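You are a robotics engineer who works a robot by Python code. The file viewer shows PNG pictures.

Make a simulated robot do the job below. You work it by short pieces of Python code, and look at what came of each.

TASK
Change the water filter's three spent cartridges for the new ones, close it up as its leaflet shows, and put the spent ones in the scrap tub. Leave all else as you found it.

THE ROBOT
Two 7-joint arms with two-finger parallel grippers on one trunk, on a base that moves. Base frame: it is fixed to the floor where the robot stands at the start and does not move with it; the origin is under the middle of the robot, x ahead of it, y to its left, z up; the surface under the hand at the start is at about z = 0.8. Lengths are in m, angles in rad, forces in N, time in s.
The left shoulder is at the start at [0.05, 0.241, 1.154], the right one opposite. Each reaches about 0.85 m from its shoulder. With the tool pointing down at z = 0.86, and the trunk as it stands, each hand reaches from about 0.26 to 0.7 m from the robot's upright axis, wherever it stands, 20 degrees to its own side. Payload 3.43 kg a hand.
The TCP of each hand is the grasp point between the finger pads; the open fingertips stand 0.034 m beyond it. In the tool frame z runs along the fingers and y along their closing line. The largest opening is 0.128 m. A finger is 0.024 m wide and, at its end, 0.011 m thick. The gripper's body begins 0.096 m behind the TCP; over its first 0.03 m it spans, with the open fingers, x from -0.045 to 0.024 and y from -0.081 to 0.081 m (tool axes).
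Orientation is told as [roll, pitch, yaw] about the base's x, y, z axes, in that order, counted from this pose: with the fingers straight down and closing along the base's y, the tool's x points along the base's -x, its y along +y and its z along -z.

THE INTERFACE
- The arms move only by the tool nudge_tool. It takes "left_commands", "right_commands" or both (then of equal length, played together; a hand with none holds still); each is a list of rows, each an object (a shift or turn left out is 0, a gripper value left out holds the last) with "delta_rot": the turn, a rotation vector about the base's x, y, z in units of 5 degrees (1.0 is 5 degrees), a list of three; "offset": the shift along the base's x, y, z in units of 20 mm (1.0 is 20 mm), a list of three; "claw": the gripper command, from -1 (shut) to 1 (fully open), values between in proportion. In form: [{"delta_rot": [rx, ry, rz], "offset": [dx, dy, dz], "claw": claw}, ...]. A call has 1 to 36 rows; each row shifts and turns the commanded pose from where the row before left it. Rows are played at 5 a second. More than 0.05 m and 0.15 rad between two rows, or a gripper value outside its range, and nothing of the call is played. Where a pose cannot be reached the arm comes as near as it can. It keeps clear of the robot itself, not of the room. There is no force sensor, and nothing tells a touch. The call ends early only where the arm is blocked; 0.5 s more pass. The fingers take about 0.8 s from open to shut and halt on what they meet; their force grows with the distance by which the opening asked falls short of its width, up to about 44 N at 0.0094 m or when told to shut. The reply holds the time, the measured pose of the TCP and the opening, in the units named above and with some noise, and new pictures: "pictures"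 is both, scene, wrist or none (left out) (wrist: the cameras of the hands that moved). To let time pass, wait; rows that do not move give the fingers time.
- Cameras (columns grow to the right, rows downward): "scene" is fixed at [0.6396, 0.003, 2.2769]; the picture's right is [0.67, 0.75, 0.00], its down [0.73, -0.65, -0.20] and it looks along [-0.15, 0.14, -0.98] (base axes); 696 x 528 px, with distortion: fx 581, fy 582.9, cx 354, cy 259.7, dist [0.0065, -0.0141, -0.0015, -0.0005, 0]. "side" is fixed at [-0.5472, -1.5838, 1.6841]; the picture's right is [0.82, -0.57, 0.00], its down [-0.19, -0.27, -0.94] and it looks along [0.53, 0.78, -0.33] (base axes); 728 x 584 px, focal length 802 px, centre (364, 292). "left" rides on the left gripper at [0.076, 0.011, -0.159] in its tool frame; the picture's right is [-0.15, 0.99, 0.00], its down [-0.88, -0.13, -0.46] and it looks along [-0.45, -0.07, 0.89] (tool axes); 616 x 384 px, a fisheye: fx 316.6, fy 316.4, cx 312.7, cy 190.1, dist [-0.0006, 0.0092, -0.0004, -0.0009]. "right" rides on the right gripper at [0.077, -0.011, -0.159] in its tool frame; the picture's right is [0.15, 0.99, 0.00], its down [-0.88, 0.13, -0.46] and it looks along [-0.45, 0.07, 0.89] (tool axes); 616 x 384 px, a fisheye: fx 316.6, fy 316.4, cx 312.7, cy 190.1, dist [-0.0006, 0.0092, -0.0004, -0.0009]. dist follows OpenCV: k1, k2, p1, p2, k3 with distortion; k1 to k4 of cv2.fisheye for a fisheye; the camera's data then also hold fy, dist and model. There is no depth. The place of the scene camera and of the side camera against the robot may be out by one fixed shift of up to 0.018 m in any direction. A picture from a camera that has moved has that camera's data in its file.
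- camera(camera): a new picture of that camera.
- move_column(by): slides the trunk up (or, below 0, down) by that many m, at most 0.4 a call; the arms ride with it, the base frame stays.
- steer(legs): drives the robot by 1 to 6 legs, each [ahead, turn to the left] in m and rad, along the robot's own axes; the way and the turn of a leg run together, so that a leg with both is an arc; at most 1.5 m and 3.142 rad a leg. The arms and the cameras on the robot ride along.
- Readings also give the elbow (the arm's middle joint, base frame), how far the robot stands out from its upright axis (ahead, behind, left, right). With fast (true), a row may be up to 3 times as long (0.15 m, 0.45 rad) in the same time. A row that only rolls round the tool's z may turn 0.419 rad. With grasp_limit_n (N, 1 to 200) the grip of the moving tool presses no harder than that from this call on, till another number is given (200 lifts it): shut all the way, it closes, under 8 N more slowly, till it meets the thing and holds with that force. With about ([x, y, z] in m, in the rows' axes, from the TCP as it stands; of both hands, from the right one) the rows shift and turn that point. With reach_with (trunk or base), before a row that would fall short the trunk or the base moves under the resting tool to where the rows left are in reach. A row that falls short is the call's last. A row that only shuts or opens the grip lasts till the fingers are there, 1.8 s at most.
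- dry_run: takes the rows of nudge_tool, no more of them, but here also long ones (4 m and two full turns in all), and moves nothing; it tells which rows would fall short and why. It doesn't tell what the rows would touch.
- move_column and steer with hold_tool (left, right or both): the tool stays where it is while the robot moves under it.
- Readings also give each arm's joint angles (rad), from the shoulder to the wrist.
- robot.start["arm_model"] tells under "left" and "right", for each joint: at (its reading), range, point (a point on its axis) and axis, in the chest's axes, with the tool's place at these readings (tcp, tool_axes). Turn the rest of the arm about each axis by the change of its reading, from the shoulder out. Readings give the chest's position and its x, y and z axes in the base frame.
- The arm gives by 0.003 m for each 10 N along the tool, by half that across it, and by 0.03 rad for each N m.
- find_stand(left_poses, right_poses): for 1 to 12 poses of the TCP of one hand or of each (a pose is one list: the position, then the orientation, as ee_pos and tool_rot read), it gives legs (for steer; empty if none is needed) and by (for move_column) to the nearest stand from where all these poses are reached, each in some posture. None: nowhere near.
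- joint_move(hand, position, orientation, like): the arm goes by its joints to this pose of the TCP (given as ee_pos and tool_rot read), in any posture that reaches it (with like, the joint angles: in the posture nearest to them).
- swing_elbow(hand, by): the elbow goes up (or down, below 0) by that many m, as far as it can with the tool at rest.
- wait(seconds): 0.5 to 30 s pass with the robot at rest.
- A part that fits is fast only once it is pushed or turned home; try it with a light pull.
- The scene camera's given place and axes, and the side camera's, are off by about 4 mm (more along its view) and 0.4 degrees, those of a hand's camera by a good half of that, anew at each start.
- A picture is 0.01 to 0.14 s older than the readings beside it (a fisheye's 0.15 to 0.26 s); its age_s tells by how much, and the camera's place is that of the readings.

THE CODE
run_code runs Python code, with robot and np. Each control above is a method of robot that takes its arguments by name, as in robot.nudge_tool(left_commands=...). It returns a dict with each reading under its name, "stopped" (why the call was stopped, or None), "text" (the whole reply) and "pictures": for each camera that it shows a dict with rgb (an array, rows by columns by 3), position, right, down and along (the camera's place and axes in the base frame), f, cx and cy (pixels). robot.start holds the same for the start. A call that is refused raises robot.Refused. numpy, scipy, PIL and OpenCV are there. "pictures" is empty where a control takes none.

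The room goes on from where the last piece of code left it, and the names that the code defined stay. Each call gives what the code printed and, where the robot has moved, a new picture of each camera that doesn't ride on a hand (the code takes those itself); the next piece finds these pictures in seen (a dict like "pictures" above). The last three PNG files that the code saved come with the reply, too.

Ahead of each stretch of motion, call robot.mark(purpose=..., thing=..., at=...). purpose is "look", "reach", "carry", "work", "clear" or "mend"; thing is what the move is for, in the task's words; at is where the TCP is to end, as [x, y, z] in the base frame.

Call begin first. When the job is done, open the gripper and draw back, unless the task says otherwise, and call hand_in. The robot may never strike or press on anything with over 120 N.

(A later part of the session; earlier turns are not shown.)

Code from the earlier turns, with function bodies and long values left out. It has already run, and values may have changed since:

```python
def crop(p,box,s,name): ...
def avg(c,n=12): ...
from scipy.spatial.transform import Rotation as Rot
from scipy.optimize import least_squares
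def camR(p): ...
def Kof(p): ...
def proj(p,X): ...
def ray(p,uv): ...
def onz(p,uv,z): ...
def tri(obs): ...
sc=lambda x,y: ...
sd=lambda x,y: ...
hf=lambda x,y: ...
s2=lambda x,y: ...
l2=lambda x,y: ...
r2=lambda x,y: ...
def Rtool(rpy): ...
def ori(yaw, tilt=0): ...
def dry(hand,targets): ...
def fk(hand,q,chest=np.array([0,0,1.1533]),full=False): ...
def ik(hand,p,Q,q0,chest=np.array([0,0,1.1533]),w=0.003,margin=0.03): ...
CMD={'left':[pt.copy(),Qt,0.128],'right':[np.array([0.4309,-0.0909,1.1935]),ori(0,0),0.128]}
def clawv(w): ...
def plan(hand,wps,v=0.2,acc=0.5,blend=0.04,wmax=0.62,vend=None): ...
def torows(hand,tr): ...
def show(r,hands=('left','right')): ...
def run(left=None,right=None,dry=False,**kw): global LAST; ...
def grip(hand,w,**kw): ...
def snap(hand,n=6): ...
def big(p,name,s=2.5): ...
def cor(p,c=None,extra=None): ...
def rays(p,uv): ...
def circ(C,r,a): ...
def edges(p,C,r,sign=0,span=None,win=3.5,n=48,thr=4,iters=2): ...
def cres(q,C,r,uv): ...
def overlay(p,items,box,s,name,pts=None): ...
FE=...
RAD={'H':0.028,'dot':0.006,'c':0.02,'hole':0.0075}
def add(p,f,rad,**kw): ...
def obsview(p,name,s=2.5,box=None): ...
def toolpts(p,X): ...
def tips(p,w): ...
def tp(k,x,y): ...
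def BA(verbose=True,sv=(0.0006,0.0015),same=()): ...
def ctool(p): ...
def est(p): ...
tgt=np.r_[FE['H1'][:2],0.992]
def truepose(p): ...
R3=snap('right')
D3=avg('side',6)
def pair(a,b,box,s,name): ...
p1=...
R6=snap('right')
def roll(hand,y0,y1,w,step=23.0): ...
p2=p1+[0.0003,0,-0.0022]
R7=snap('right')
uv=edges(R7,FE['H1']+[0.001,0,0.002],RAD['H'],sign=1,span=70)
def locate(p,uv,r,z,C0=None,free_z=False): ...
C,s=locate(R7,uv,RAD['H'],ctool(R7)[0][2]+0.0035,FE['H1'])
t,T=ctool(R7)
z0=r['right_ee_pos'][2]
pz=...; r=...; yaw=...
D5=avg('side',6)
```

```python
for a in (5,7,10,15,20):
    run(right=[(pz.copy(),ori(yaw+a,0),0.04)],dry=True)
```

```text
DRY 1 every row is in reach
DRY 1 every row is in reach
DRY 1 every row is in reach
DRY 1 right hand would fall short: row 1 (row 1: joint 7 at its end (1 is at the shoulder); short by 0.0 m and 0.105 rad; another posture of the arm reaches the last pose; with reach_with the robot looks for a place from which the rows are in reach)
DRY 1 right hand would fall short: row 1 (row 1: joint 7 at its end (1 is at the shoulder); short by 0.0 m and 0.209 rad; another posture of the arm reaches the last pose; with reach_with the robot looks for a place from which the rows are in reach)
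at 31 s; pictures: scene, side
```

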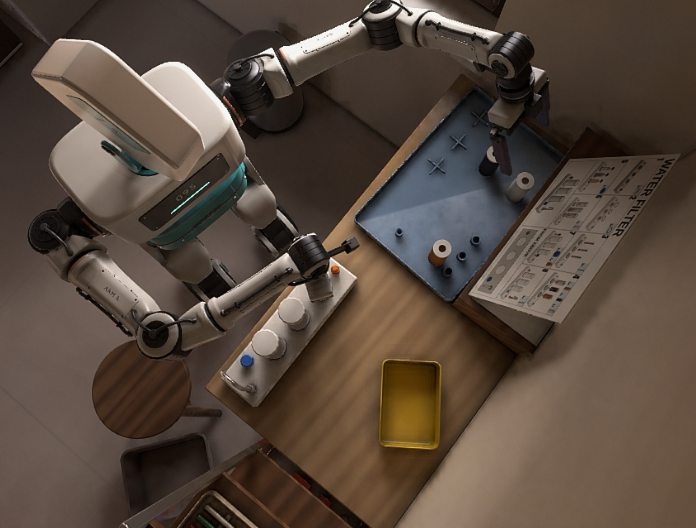

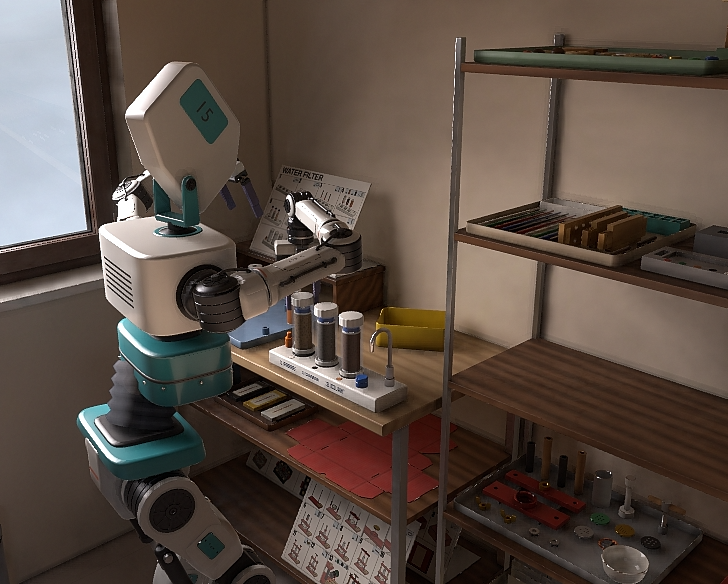

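```python
robot.mark(purpose='work',thing='housing 1',at=list(tgt+[0,0,0.011]))
p2=pz+[0,0,-0.003]
run(right=[(p2,CMD['right'][1],0.04),(p2,CMD['right'][1],0.074)])
run(right=roll('right',245,-85,0.074))
r=grip('right',0.04); z0=r['right_ee_pos'][2]; yaw=-85; pz=CMD['right'][0].copy()
for k in range(4):
    pz=pz+[0,0,0.004 if k==0 else 0.0007]
    tr=[(pz.copy(),ori(yaw+7,0),0.04)]+[(pz.copy(),ori(yaw+a,0),0.04) for a in (28,50,70,80)]
    r=run(right=tr); yaw+=80
    print('rise',r['right_ee_pos'][2]-z0)
    if r['right_ee_pos'][2]>pz[2]-0.001: break
print(yaw)
R8=snap('right'); D5=avg('side',6)
pair(D3,D5,(262,280,412,415),5,'a.png')
```

```text
right pos [0.4206 0.0919 0.9973] err mm [-0.5 -1.1  0.6] rot err [ 0.     -0.      0.0041] open 0.0734 q [1.705, -0.075, -1.473, 1.326, 1.681, -1.689, -2.868] elbow [0.3554, -0.1987, 1.1935]
t 31.5 stopped None chest [0.0003, 0.0001, 1.153]
right joints allow a turn about the tool's z of [6.109, 0.0]
right pos [0.4203 0.0943 0.9957] err mm [-0.8  1.3 -1. ] rot err [-0.0049 -0.0014 -0.0035] open 0.0734 q [2.002, -0.106, -1.843, 1.319, 2.072, -1.4, 2.808] elbow [0.3304, -0.1888, 1.2767]
t 35.0 stopped None chest [0.0002, 0.0001, 1.1529]
right joints allow a turn about the tool's z of [0.349, -5.76]
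right pos [0.4211 0.0934 0.9968] err mm [-0.   0.4  0.1] rot err [-0.0049 -0.0014 -0.0035] open 0.058 q [2.002, -0.106, -1.843, 1.319, 2.07, -1.4, 2.808] elbow [0.3304, -0.1888, 1.2767]
t 35.7 stopped None chest [0.0004, 0.0001, 1.1529]
right joints allow a turn about the tool's z of [0.349, -5.76]
right pos [0.42   0.0916 0.9985] err mm [-1.1 -1.4 -2.2] rot err [ 0.0016 -0.0052  0.0033] open 0.058 q [1.899, -0.073, -1.707, 1.339, 1.922, -1.496, 1.459] elbow [0.3424, -0.1999, 1.2475]
t 37.1 stopped None chest [0.0002, -0.0002, 1.1531]
right joints allow a turn about the tool's z of [1.745, -4.363]
rise 0.0017000000000000348
right pos [0.422  0.0892 0.999 ] err mm [ 0.9 -3.8 -2.4] rot err [ 0.0061 -0.0006  0.002 ] open 0.058 q [1.822, -0.059, -1.607, 1.339, 1.827, -1.574, 0.084] elbow [0.3503, -0.2015, 1.2287]
t 38.4 stopped None chest [0.0006, -0.0011, 1.1511]
right joints allow a turn about the tool's z of [3.142, -2.967]
rise 0.0021999999999999797
right pos [0.422  0.0924 1.0031] err mm [ 0.9 -0.6  1. ] rot err [0.0025 0.0054 0.0007] open 0.058 q [1.752, -0.072, -1.518, 1.318, 1.744, -1.651, -1.304] elbow [0.3538, -0.1984, 1.2116]
t 39.8 stopped None chest [0.0006, -0.0012, 1.1546]
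right joints allow a turn about the tool's z of [4.538, -1.571]
rise 0.006300000000000083
155
at 40 s; pictures: scene, side, a.png
```

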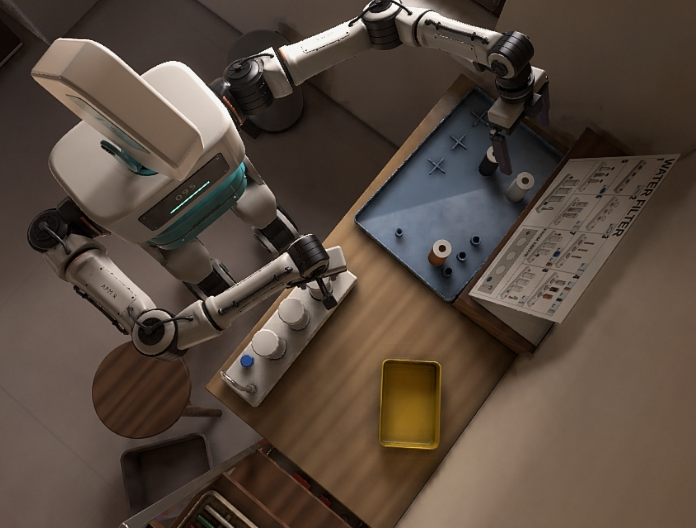

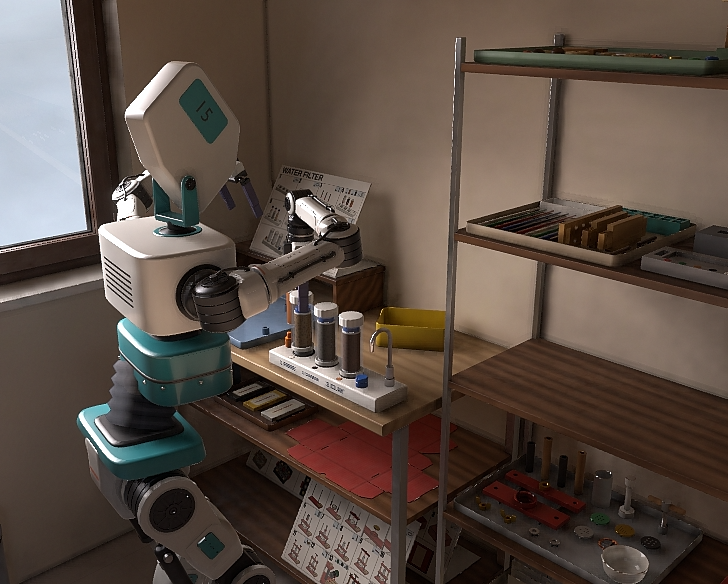

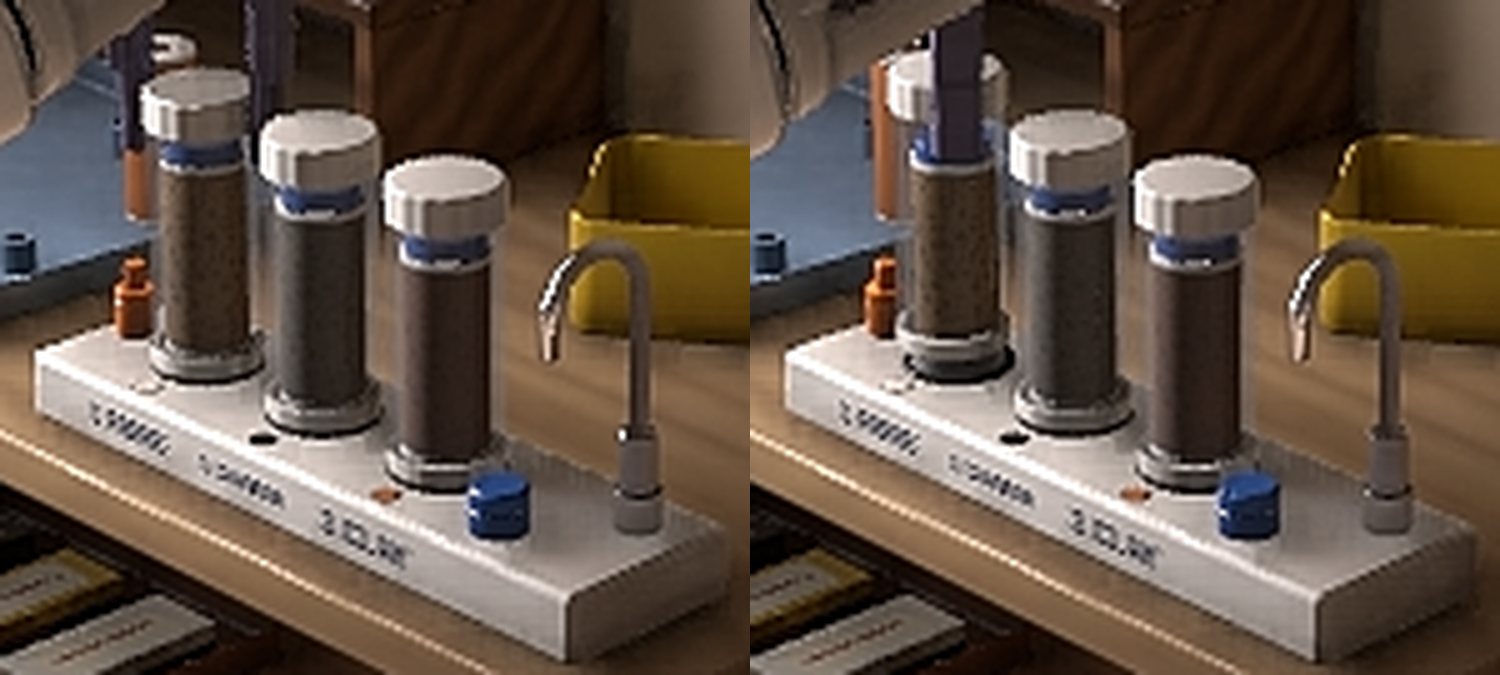

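```python
t,T=ctool(R8)
uv=edges(R8,t+[0,0,0.0035],RAD['H'],sign=1,span=None,win=6)
C,s=locate(R8,uv,RAD['H'],t[2]+0.0035,t); print(C,s,(C-t)@T, t)
C,s=locate(R8,uv,RAD['H'],t[2]+0.0035,t,True); print(C,s,(C-t)@T)
overlay(R8,[(C,RAD['H'])],(150,0,470,260),4,'a.png',uv)
PARK=np.array([0.548,0.0])
c=CMD['right'][0]; Qn=CMD['right'][1]
up=c+[0.002,-0.0015,0]
tr=plan('right',[(up+[0,0,0.004],),(np.r_[up[:2],1.158],Qn),(np.r_[0.52,0.055,1.14],ori(120,0)),(np.r_[PARK,1.05],ori(90,0)),(np.r_[PARK,0.965],ori(90,0))],v=0.18,blend=[0.002,0.012,0.04,0.04])
run(right=tr,dry=True)
for x in tr: print(x[0])
```

```text
[0.42   0.0926 1.0069] 0.7197504935830131 [-0.0027 -0.0007 -0.0035] [0.4221 0.0909 1.0034]
[0.4193 0.0928 1.0053] 0.7279907062216129 [-0.0034 -0.0005 -0.002 ]
DRY 18 every row is in reach
[0.4231 0.0915 1.0116]
[0.4231 0.0915 1.0405]
[0.4231 0.0915 1.0757]
[0.4231 0.0915 1.1109]
[0.4231 0.0915 1.1461]
[0.4359 0.0867 1.1556]
[0.4551 0.0795 1.1521]
[0.4743 0.0722 1.1485]
[0.4935 0.065  1.1449]
[0.5111 0.057  1.1392]
[0.5233 0.0467 1.126 ]
[0.5305 0.0343 1.1062]
[0.537  0.0216 1.0853]
[0.5432 0.0094 1.0639]
[0.547  0.0019 1.0371]
[0.548  0.     1.0041]
[0.548  0.     0.9752]
[0.548 0.    0.965]
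at 40 s; pictures: scene, side, a.png
```

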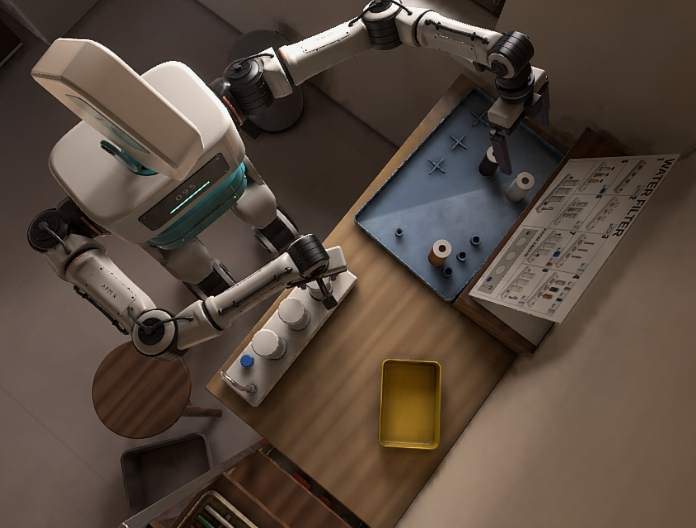

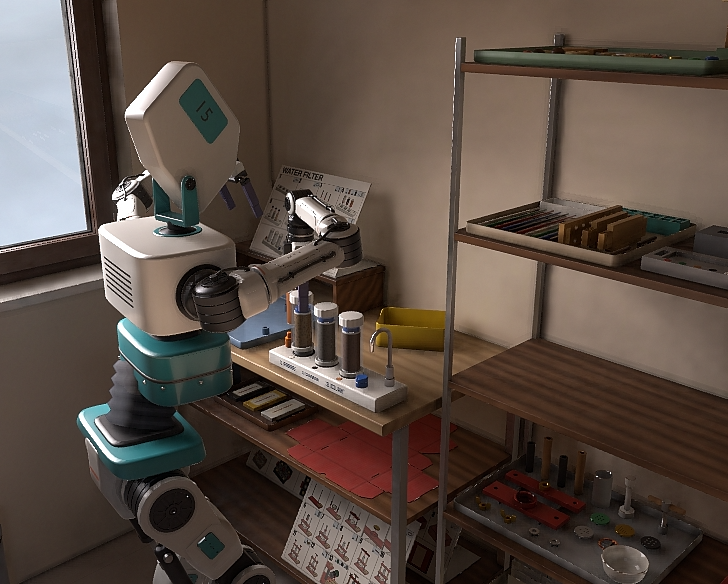

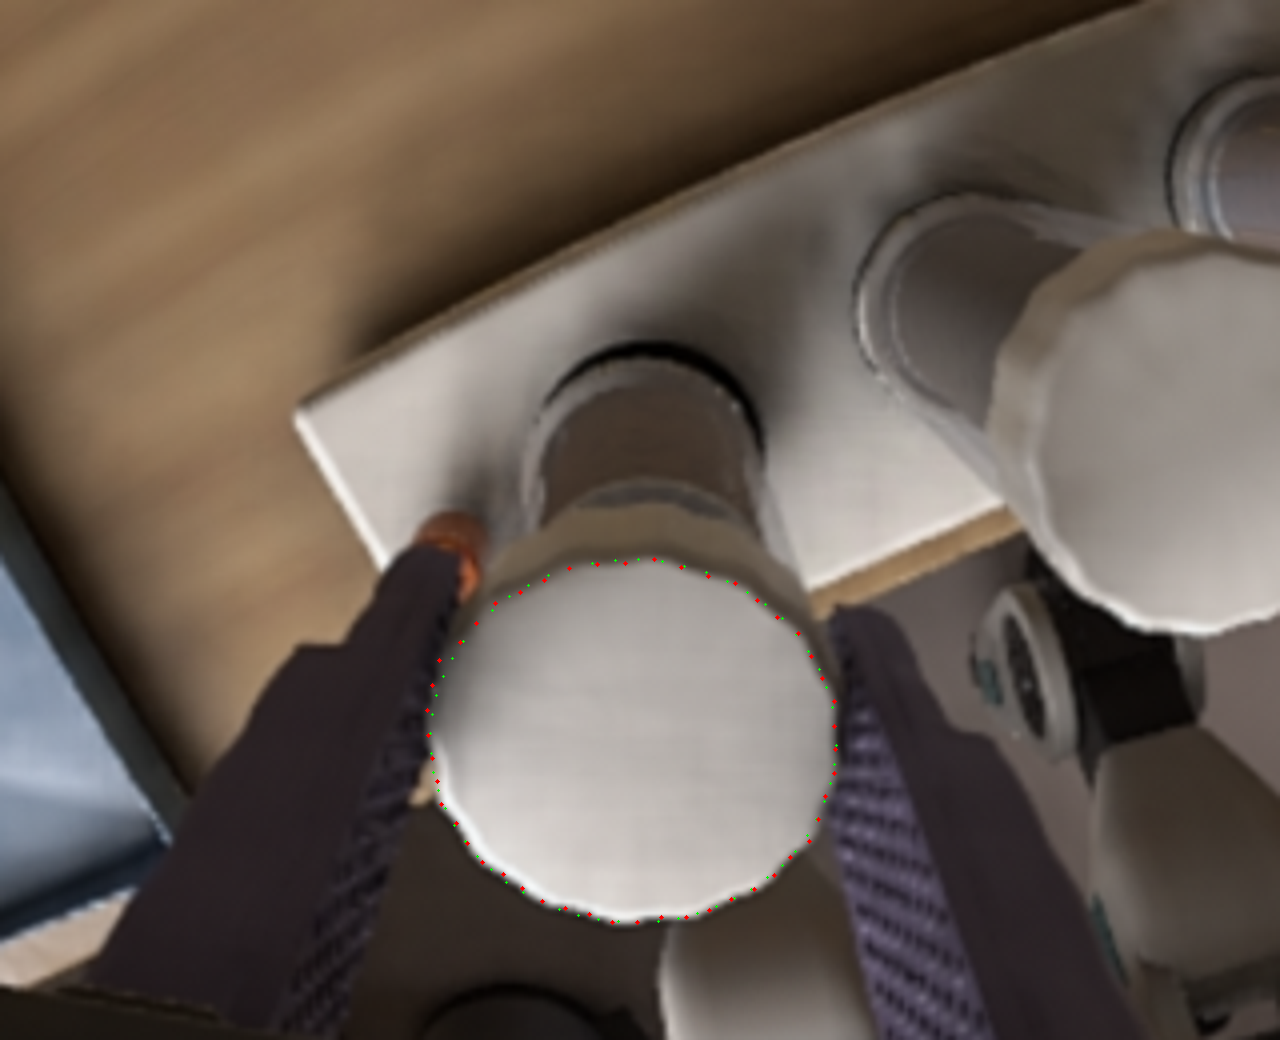

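```python
up=c+[0.0025,-0.0015,0]
robot.mark(purpose='carry',thing='housing 1',at=list(np.r_[PARK,0.951]))
tr=plan('right',[(up+[0,0,0.004],),(np.r_[up[:2],1.158],Qn),(np.r_[0.52,0.055,1.14],ori(120,0)),(np.r_[PARK,1.05],ori(90,0)),(np.r_[PARK,0.950],ori(90,0))],v=0.18,blend=[0.002,0.012,0.04,0.04],vend=(0.03,0.008))
run(right=tr+[tr[-1]])
R9=snap('right'); D5=avg('side',6); big(R9,'a.png'); crop(D5,(262,260,412,415),7,'b.png')
```

```text
right pos [ 0.548  -0.0001  0.9495] err mm [ 0.  -0.1 -0.5] rot err [-0.002  -0.      0.0012] open 0.058 q [1.7, 0.04, -1.693, 1.005, 1.742, -1.543, -0.618] elbow [0.3583, -0.2336, 1.1896]
t 44.1 stopped None chest [0.0005, -0.0012, 1.1543]
right joints allow a turn about the tool's z of [3.665, -2.269]
at 44 s; pictures: scene, side, a.png, b.png
```

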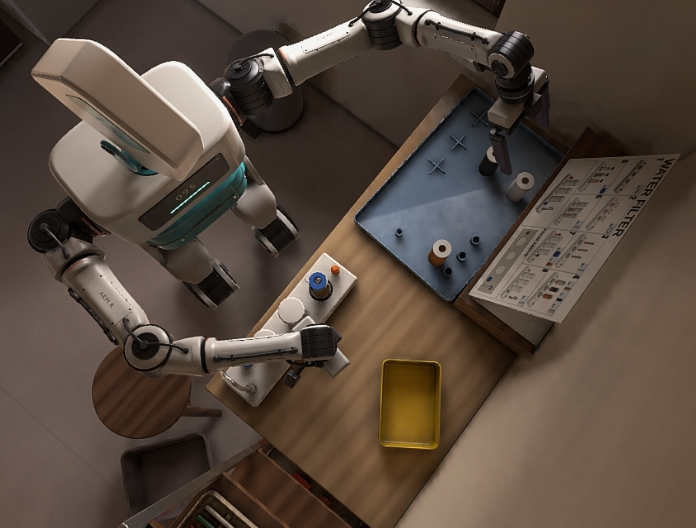

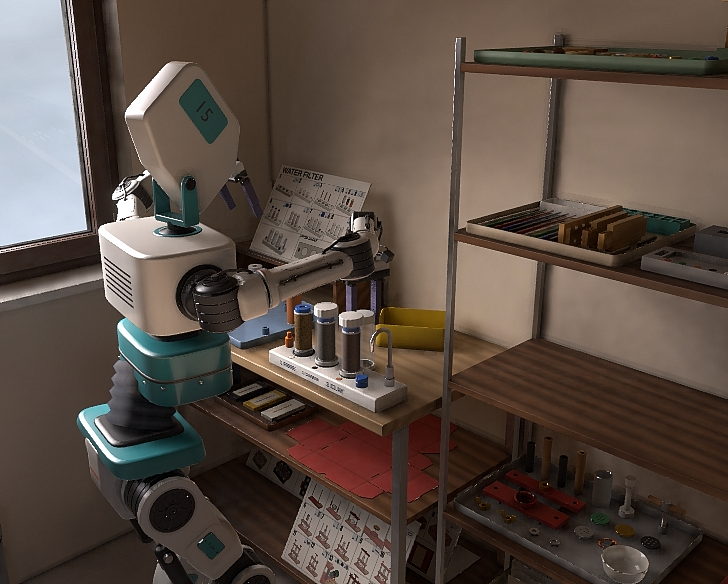

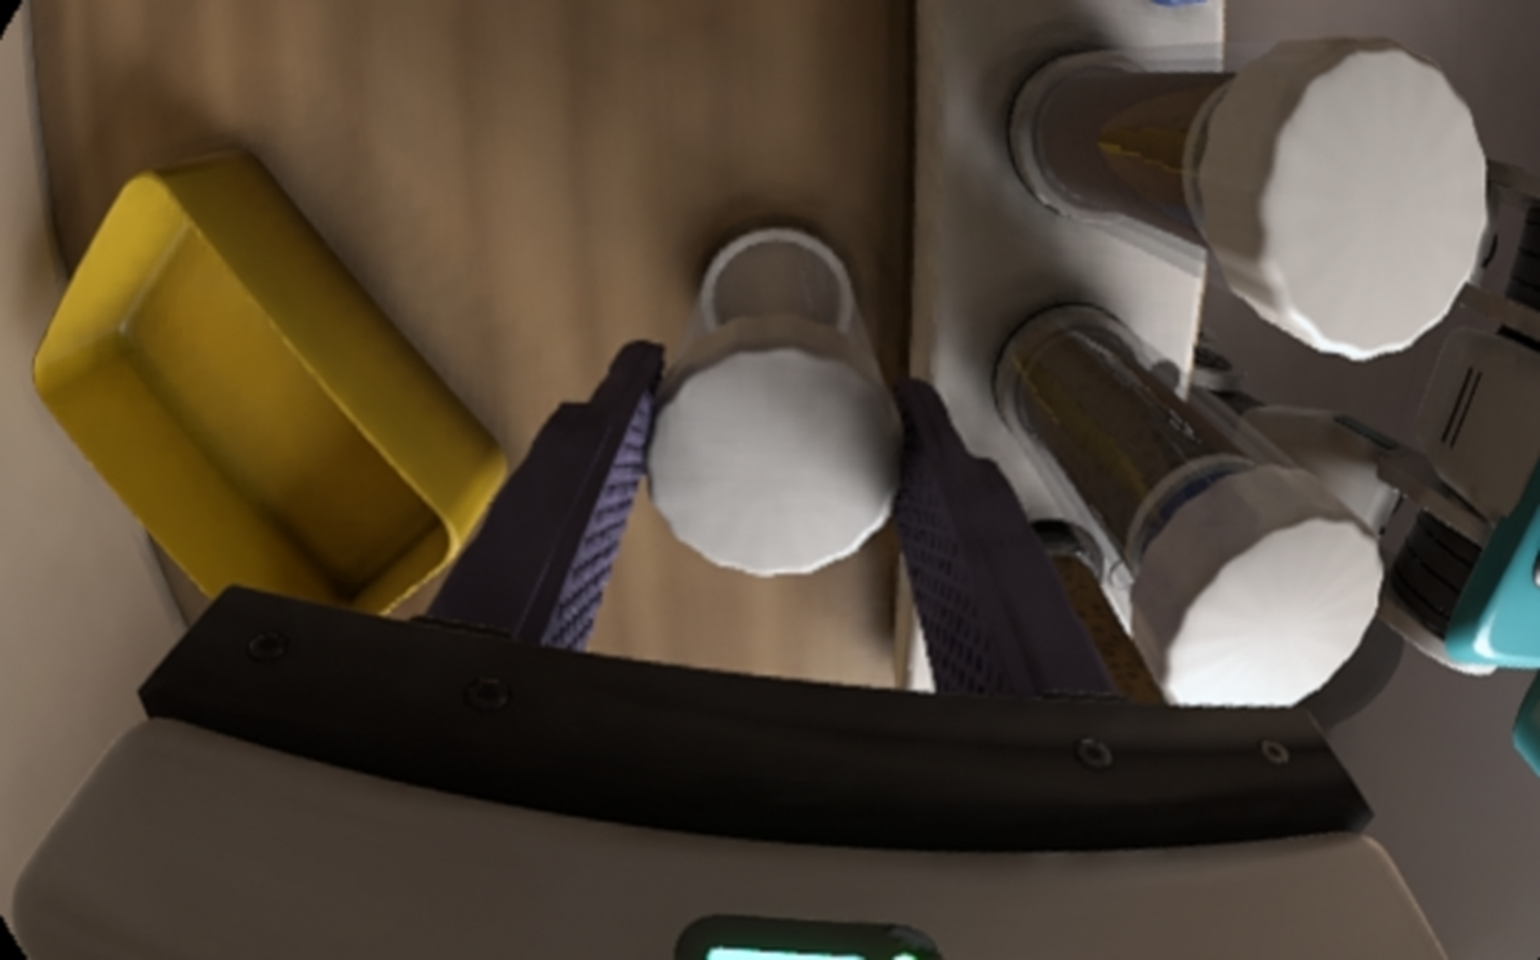

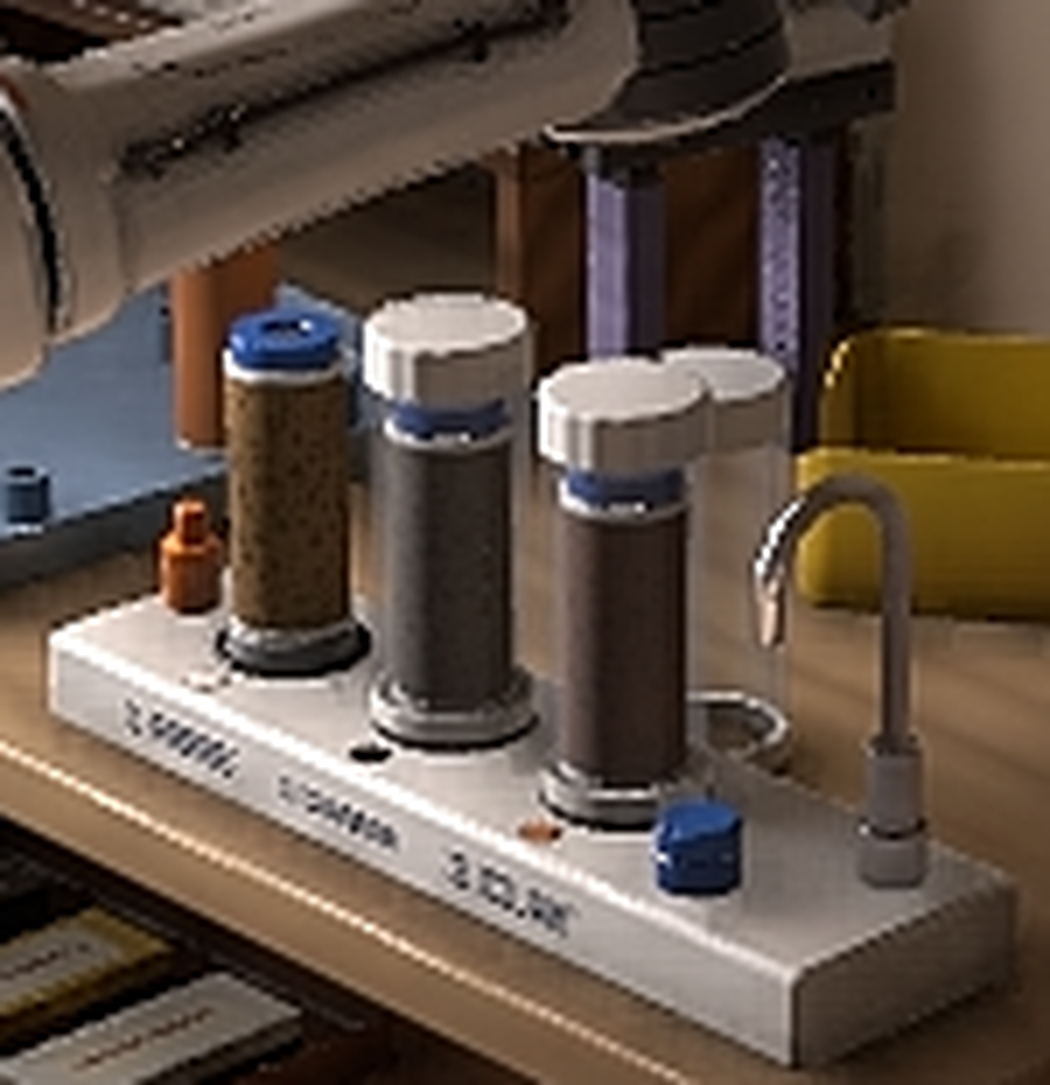

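```python
tr=[(np.r_[PARK,0.948],ori(90,0),0.04),(np.r_[PARK,0.9465],ori(90,0),0.04)]
run(right=tr+[tr[-1]])
S1=avg('scene',8); crop(S1,(290,250,370,320),12,'a.png')
```

```text
right pos [ 0.5476 -0.0014  0.9488] err mm [-0.4 -1.4  2.3] rot err [-0.002   0.001   0.0042] open 0.058 q [1.696, 0.04, -1.693, 1.004, 1.74, -1.541, -0.62] elbow [0.3585, -0.2351, 1.1887]
t 44.7 stopped None chest [0.0002, -0.0012, 1.1544]
right joints allow a turn about the tool's z of [3.665, -2.269]
at 45 s; pictures: scene, side, a.png
```

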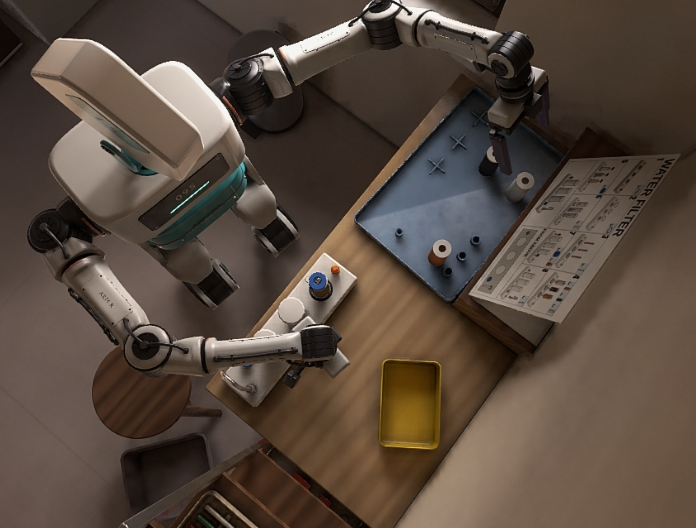

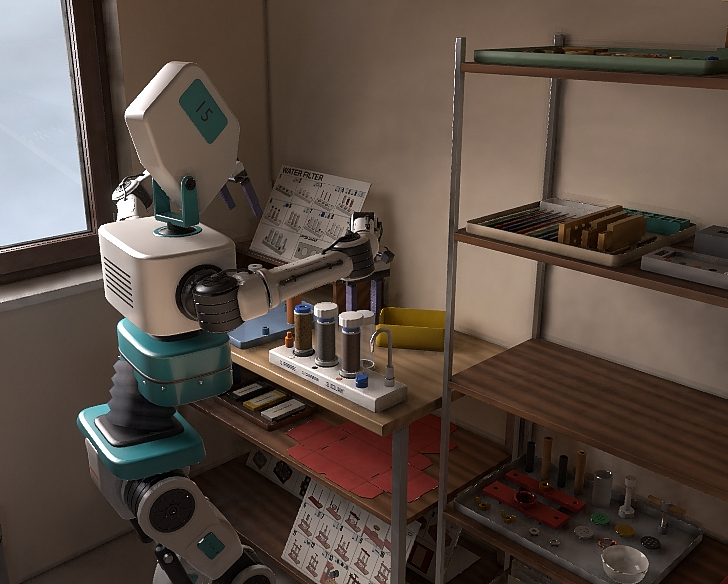

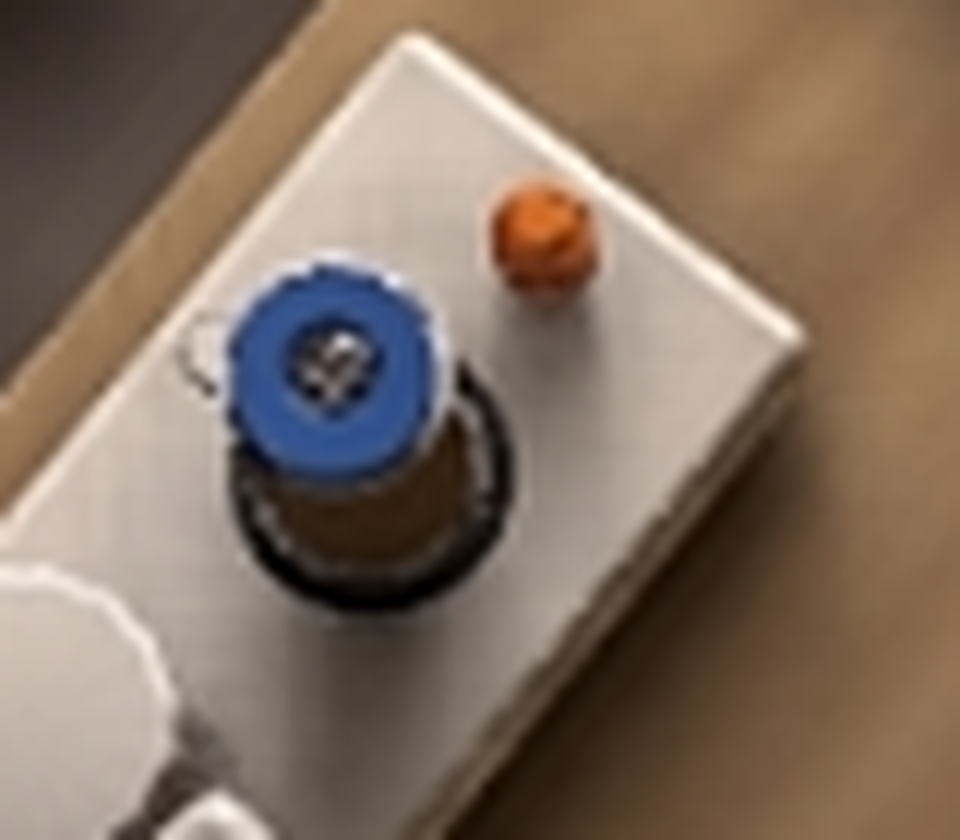

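```python
robot.mark(purpose='clear',thing='housing 1',at=list(np.r_[PARK,1.0]))
run(right=[(np.r_[PARK,0.948],ori(90,0),0.04),(np.r_[PARK,0.948],ori(90,0),0.076),(np.r_[PARK,0.948],ori(90,0),0.076)])
A1=np.array([0.4222,0.0917])
robot.mark(purpose='reach',thing='blue cap 1',at=list(np.r_[A1,1.03]))
tr=plan('right',[(np.r_[PARK,1.01],ori(85,0)),(np.r_[0.50,0.06,1.06],ori(20,0),0.07),(np.r_[A1,1.05],ori(-50,0),0.06),(np.r_[A1,1.025],ori(-55,0),0.06)],wmax=0.72,blend=0.03)
run(right=tr+[tr[-1]])
R10=snap('right'); big(R10,'a.png'); crop(R10,(250,70,370,210),8,'b.png')
```

```text
right pos [ 0.5471 -0.0008  0.9485] err mm [-0.9 -0.8  0.5] rot err [-0.002   0.001   0.0042] open 0.0758 q [1.696, 0.042, -1.693, 1.007, 1.74, -1.541, -0.618] elbow [0.3585, -0.2351, 1.1887]
t 45.6 stopped None chest [0.0003, -0.0011, 1.1543]
right joints allow a turn about the tool's z of [3.665, -2.269]
right pos [0.423  0.0911 1.0269] err mm [ 0.8 -0.6  1.9] rot err [-0.0035 -0.0037  0.0019] open 0.06 q [2.009, -0.091, -1.768, 1.292, 2.053, -1.484, 2.274] elbow [0.3303, -0.1904, 1.2816]
t 50.2 stopped None chest [0.0004, -0.0011, 1.1544]
right joints allow a turn about the tool's z of [0.873, -5.236]
at 50 s; pictures: scene, side, a.png, b.png
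```

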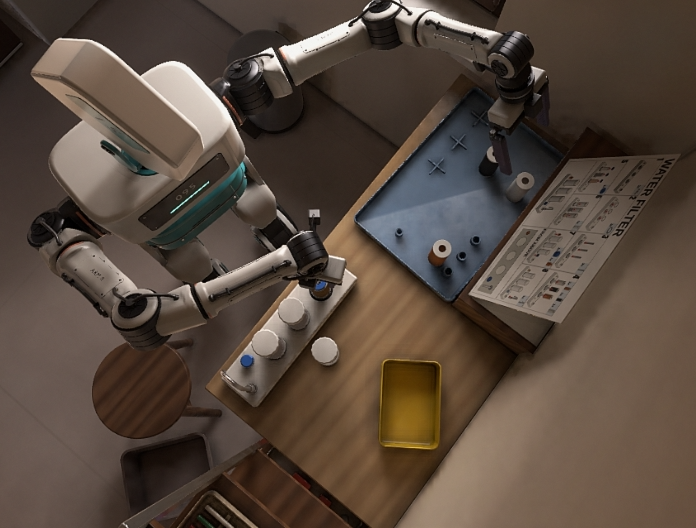

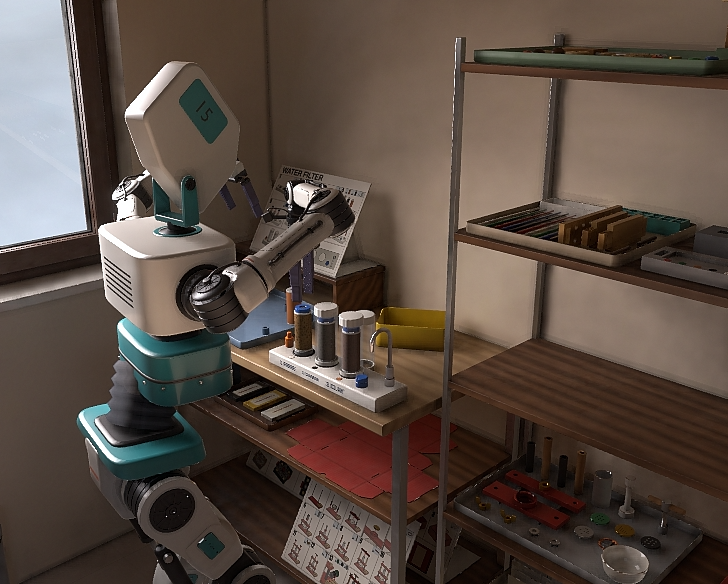

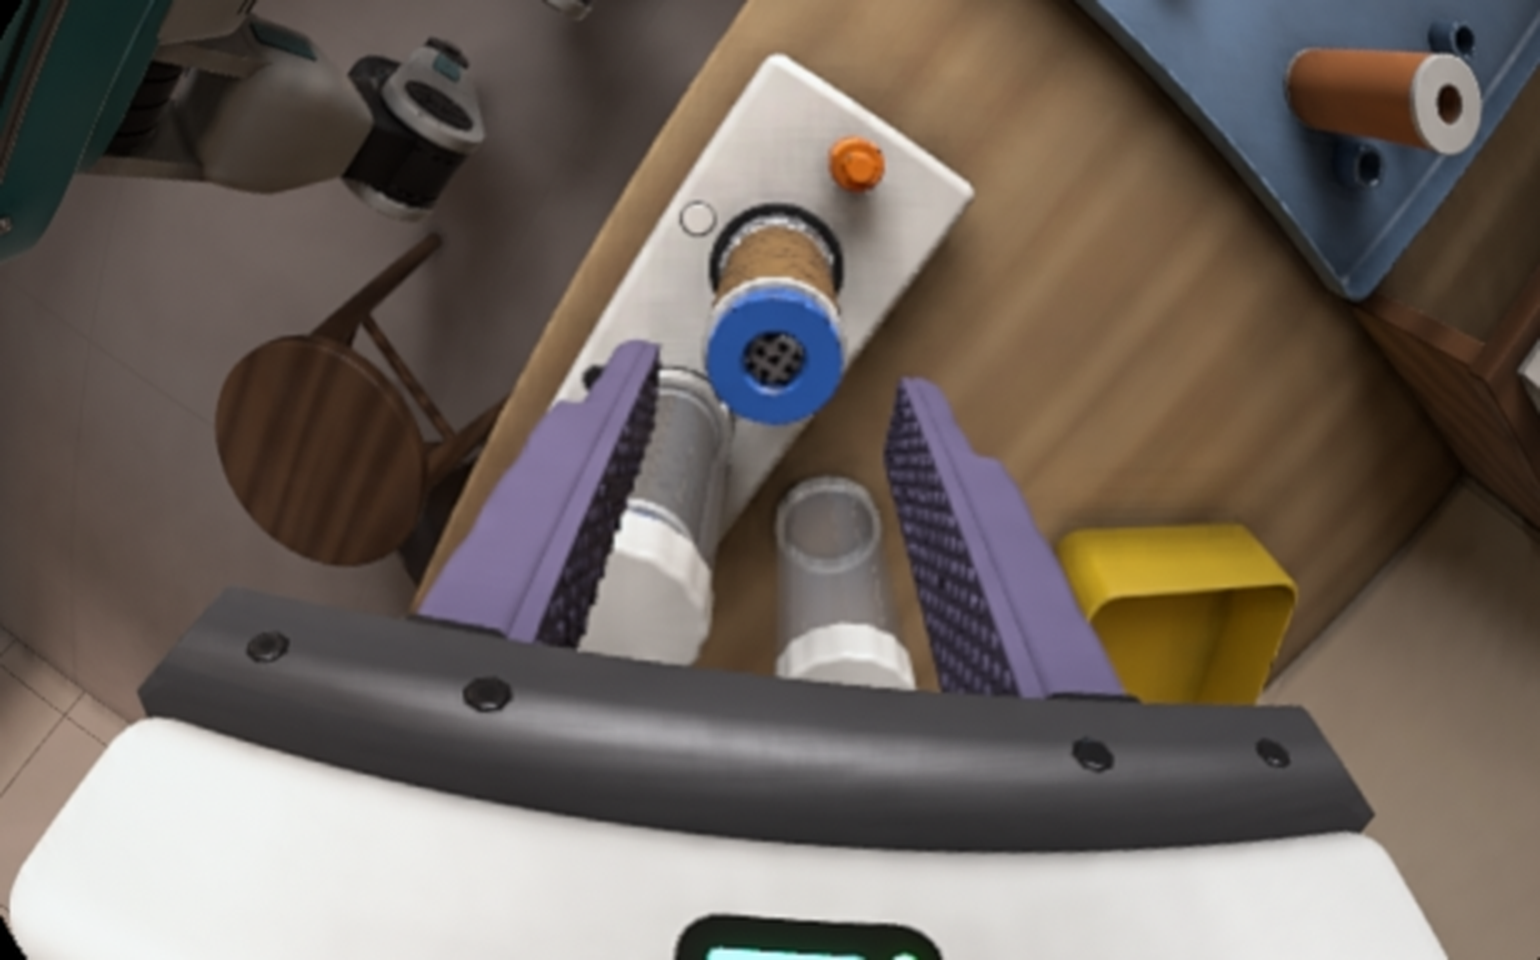

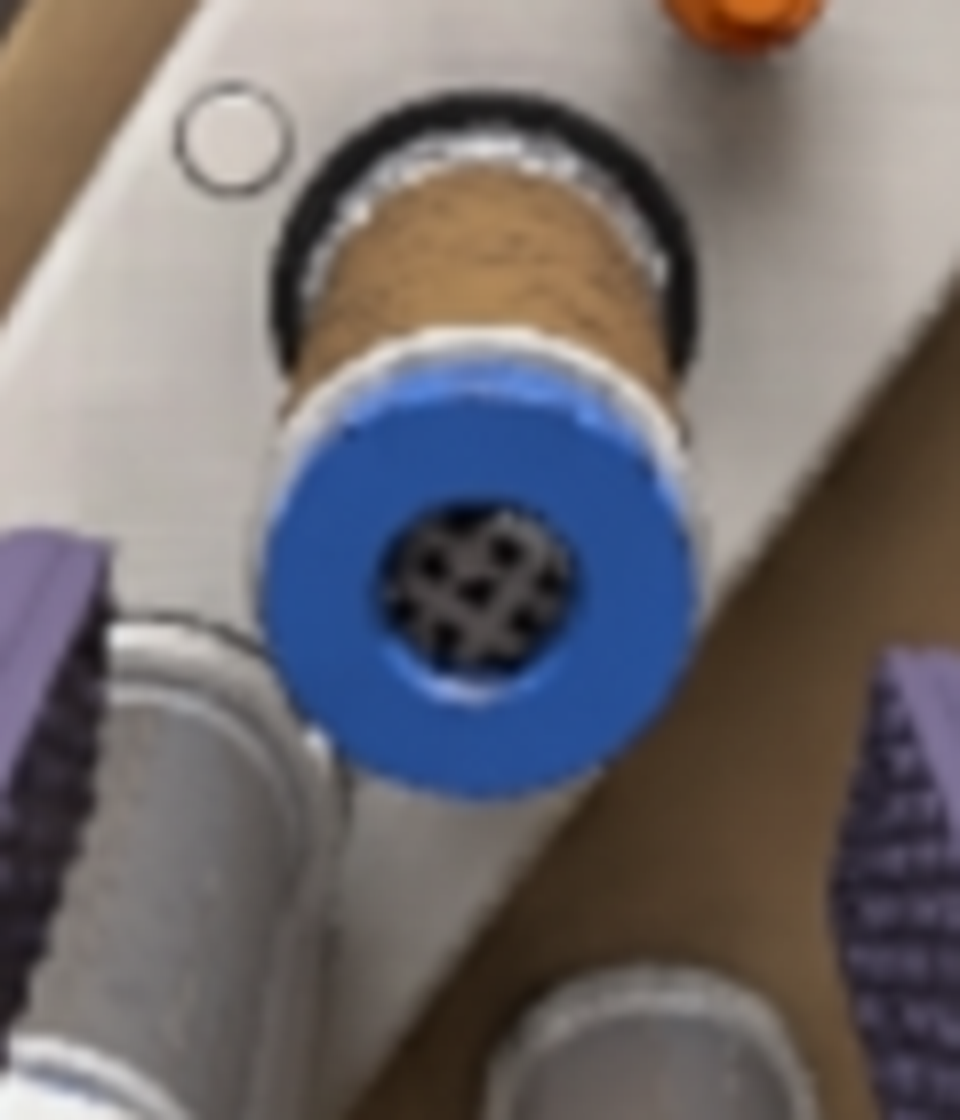

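```python
S1['hand']='scene'; D6=avg('side',10); D6['hand']='side'
FE['K1']=np.r_[A1,0.968]; RAD['K']=0.020; RAD['Kin']=0.009
uvr=edges(R10,FE['K1'],0.020,span=100,win=4); uvs=edges(S1,FE['K1'],0.020,span=110,win=2)
for z in [0.960,0.964,0.968,0.972]:
    print(z,locate(R10,uvr,0.020,z),locate(S1,uvs,0.02,z))
print(locate(R10,uvr,0.020,0.968,free_z=True))
ims=overlay(D6,[(np.r_[A1,0.968],0.02),(np.r_[A1,0.958],0.0225),(np.r_[A1,0.843],0.029)],(285,295,325,365),15,'a.png')
overlay(R10,[(np.r_[A1,0.968],0.02),(np.r_[A1,0.958],0.0225),(np.r_[A1,0.843],0.029)],(250,70,370,210),8,'b.png',uvr)
```

```text
0.96 (array([0.4233, 0.0889, 0.96  ]), np.float64(0.8668574035701385)) (array([0.4204, 0.0907, 0.96  ]), np.float64(0.4403050800654342))
0.964 (array([0.4221, 0.0902, 0.964 ]), np.float64(0.7409146826358919)) (array([0.4212, 0.0904, 0.964 ]), np.float64(0.43398909076698405))
0.968 (array([0.4209, 0.0915, 0.968 ]), np.float64(0.661764975873628)) (array([0.4219, 0.0901, 0.968 ]), np.float64(0.4279885075009549))
0.972 (array([0.4196, 0.0929, 0.972 ]), np.float64(0.6464109634739867)) (array([0.4227, 0.0898, 0.972 ]), np.float64(0.42232465088006177))
(array([0.4198, 0.0926, 0.9712]), np.float64(0.6441859841409842))
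at 50 s; pictures: a.png, b.png
```

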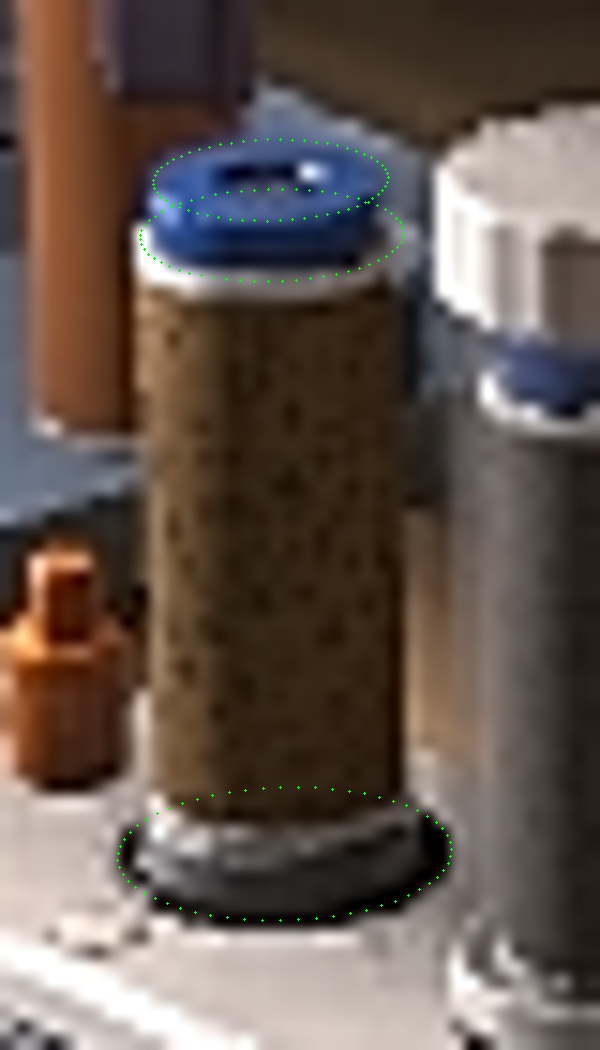

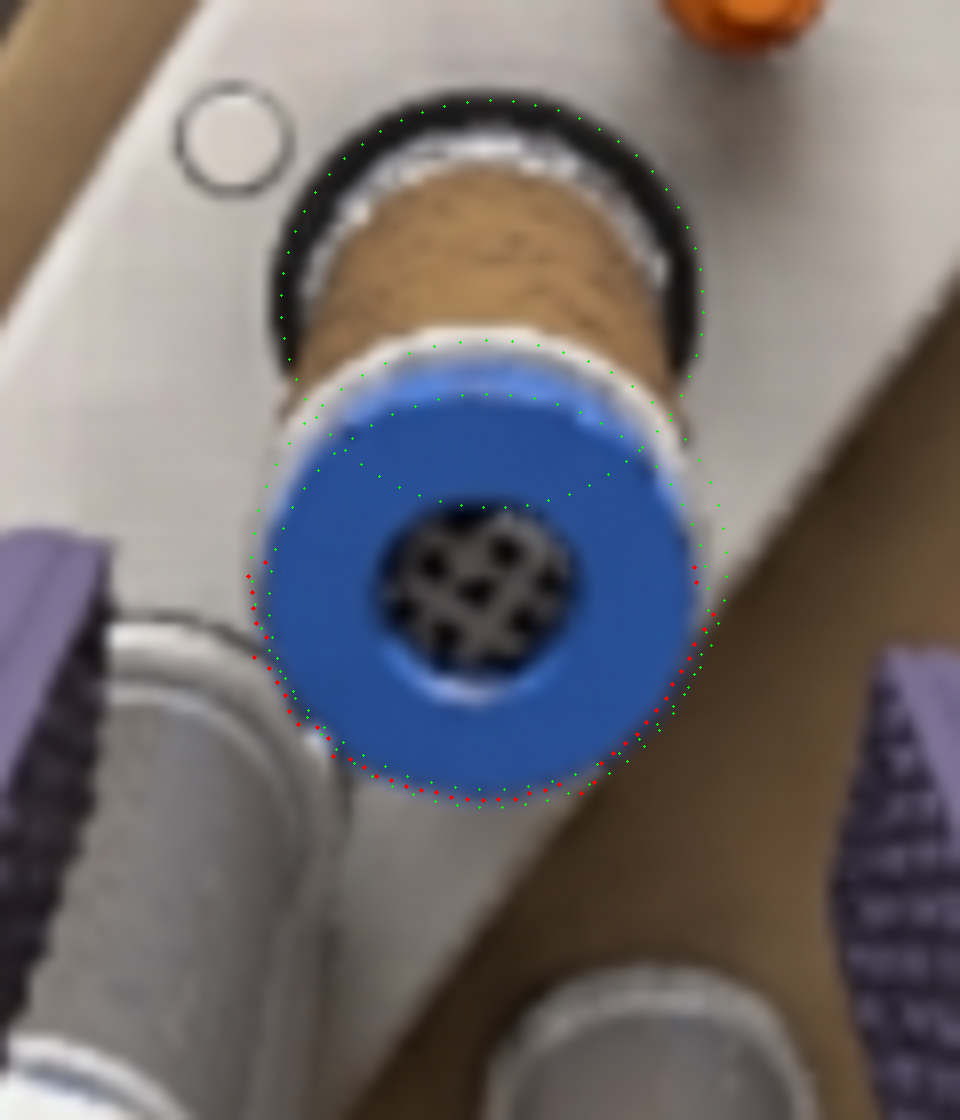

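```python
A1=np.array([0.4213,0.0912])
print(ctool(R10)[0],R10['tcp'],CMD['right'][0])
RAD['K']=0.0203
def blue_edges(p,C,span=100,r=None,win=4):
    a=p['rgb'].astype(float); b=np.clip((a[:,:,2]-0.5*(a[:,:,0]+a[:,:,1]))/(a.sum(2)/3+20)*200+40,0,255)
    q=dict(p); q['rgb']=np.dstack([b]*3); return edges(q,C,r or RAD['K'],sign=1,span=span,win=win)
def intool(p,C): t,T=ctool(p); return (C-t)@T
robot.mark(purpose='reach',thing='blue cap 1',at=list(np.r_[A1,0.9935]))
tr=plan('right',[(np.r_[A1,0.993],)],v=0.08)
run(right=tr+[tr[-1]])
R11=snap('right'); uv=blue_edges(R11,np.r_[A1,0.967]); C,s=locate(R11,uv,RAD['K'],0.967); print(C,s,intool(R11,C),ctool(R11)[0]); C2,s=locate(R11,uv,RAD['K'],0.967,free_z=True); print(C2,intool(R11,C2))
overlay(R11,[(C,RAD['K'])],(230,70,390,230),6,'a.png',uv); D7=avg('side',6); crop(D7,(285,285,330,335),20,'b.png')
```

```text
[0.4225 0.0908 1.0263] [0.423  0.0911 1.0269] [0.4222 0.0917 1.025 ]
right pos [0.4221 0.0916 0.9942] err mm [0.8 0.4 1.2] rot err [-0.0043 -0.0043  0.0049] open 0.06 q [1.972, -0.091, -1.813, 1.33, 2.026, -1.417, 2.292] elbow [0.3309, -0.1961, 1.2643]
t 51.2 stopped None chest [-0.001, 0.0008, 1.1539]
right joints allow a turn about the tool's z of [0.873, -5.236]
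[0.4216 0.0921 0.967 ] 0.45816857721340704 [0.0021 0.0001 0.0281] [0.4226 0.0904 0.9951]
[0.4234 0.0901 0.9621] [-0.0005  0.0004  0.0331]
at 51 s; pictures: scene, side, a.png, b.png
```

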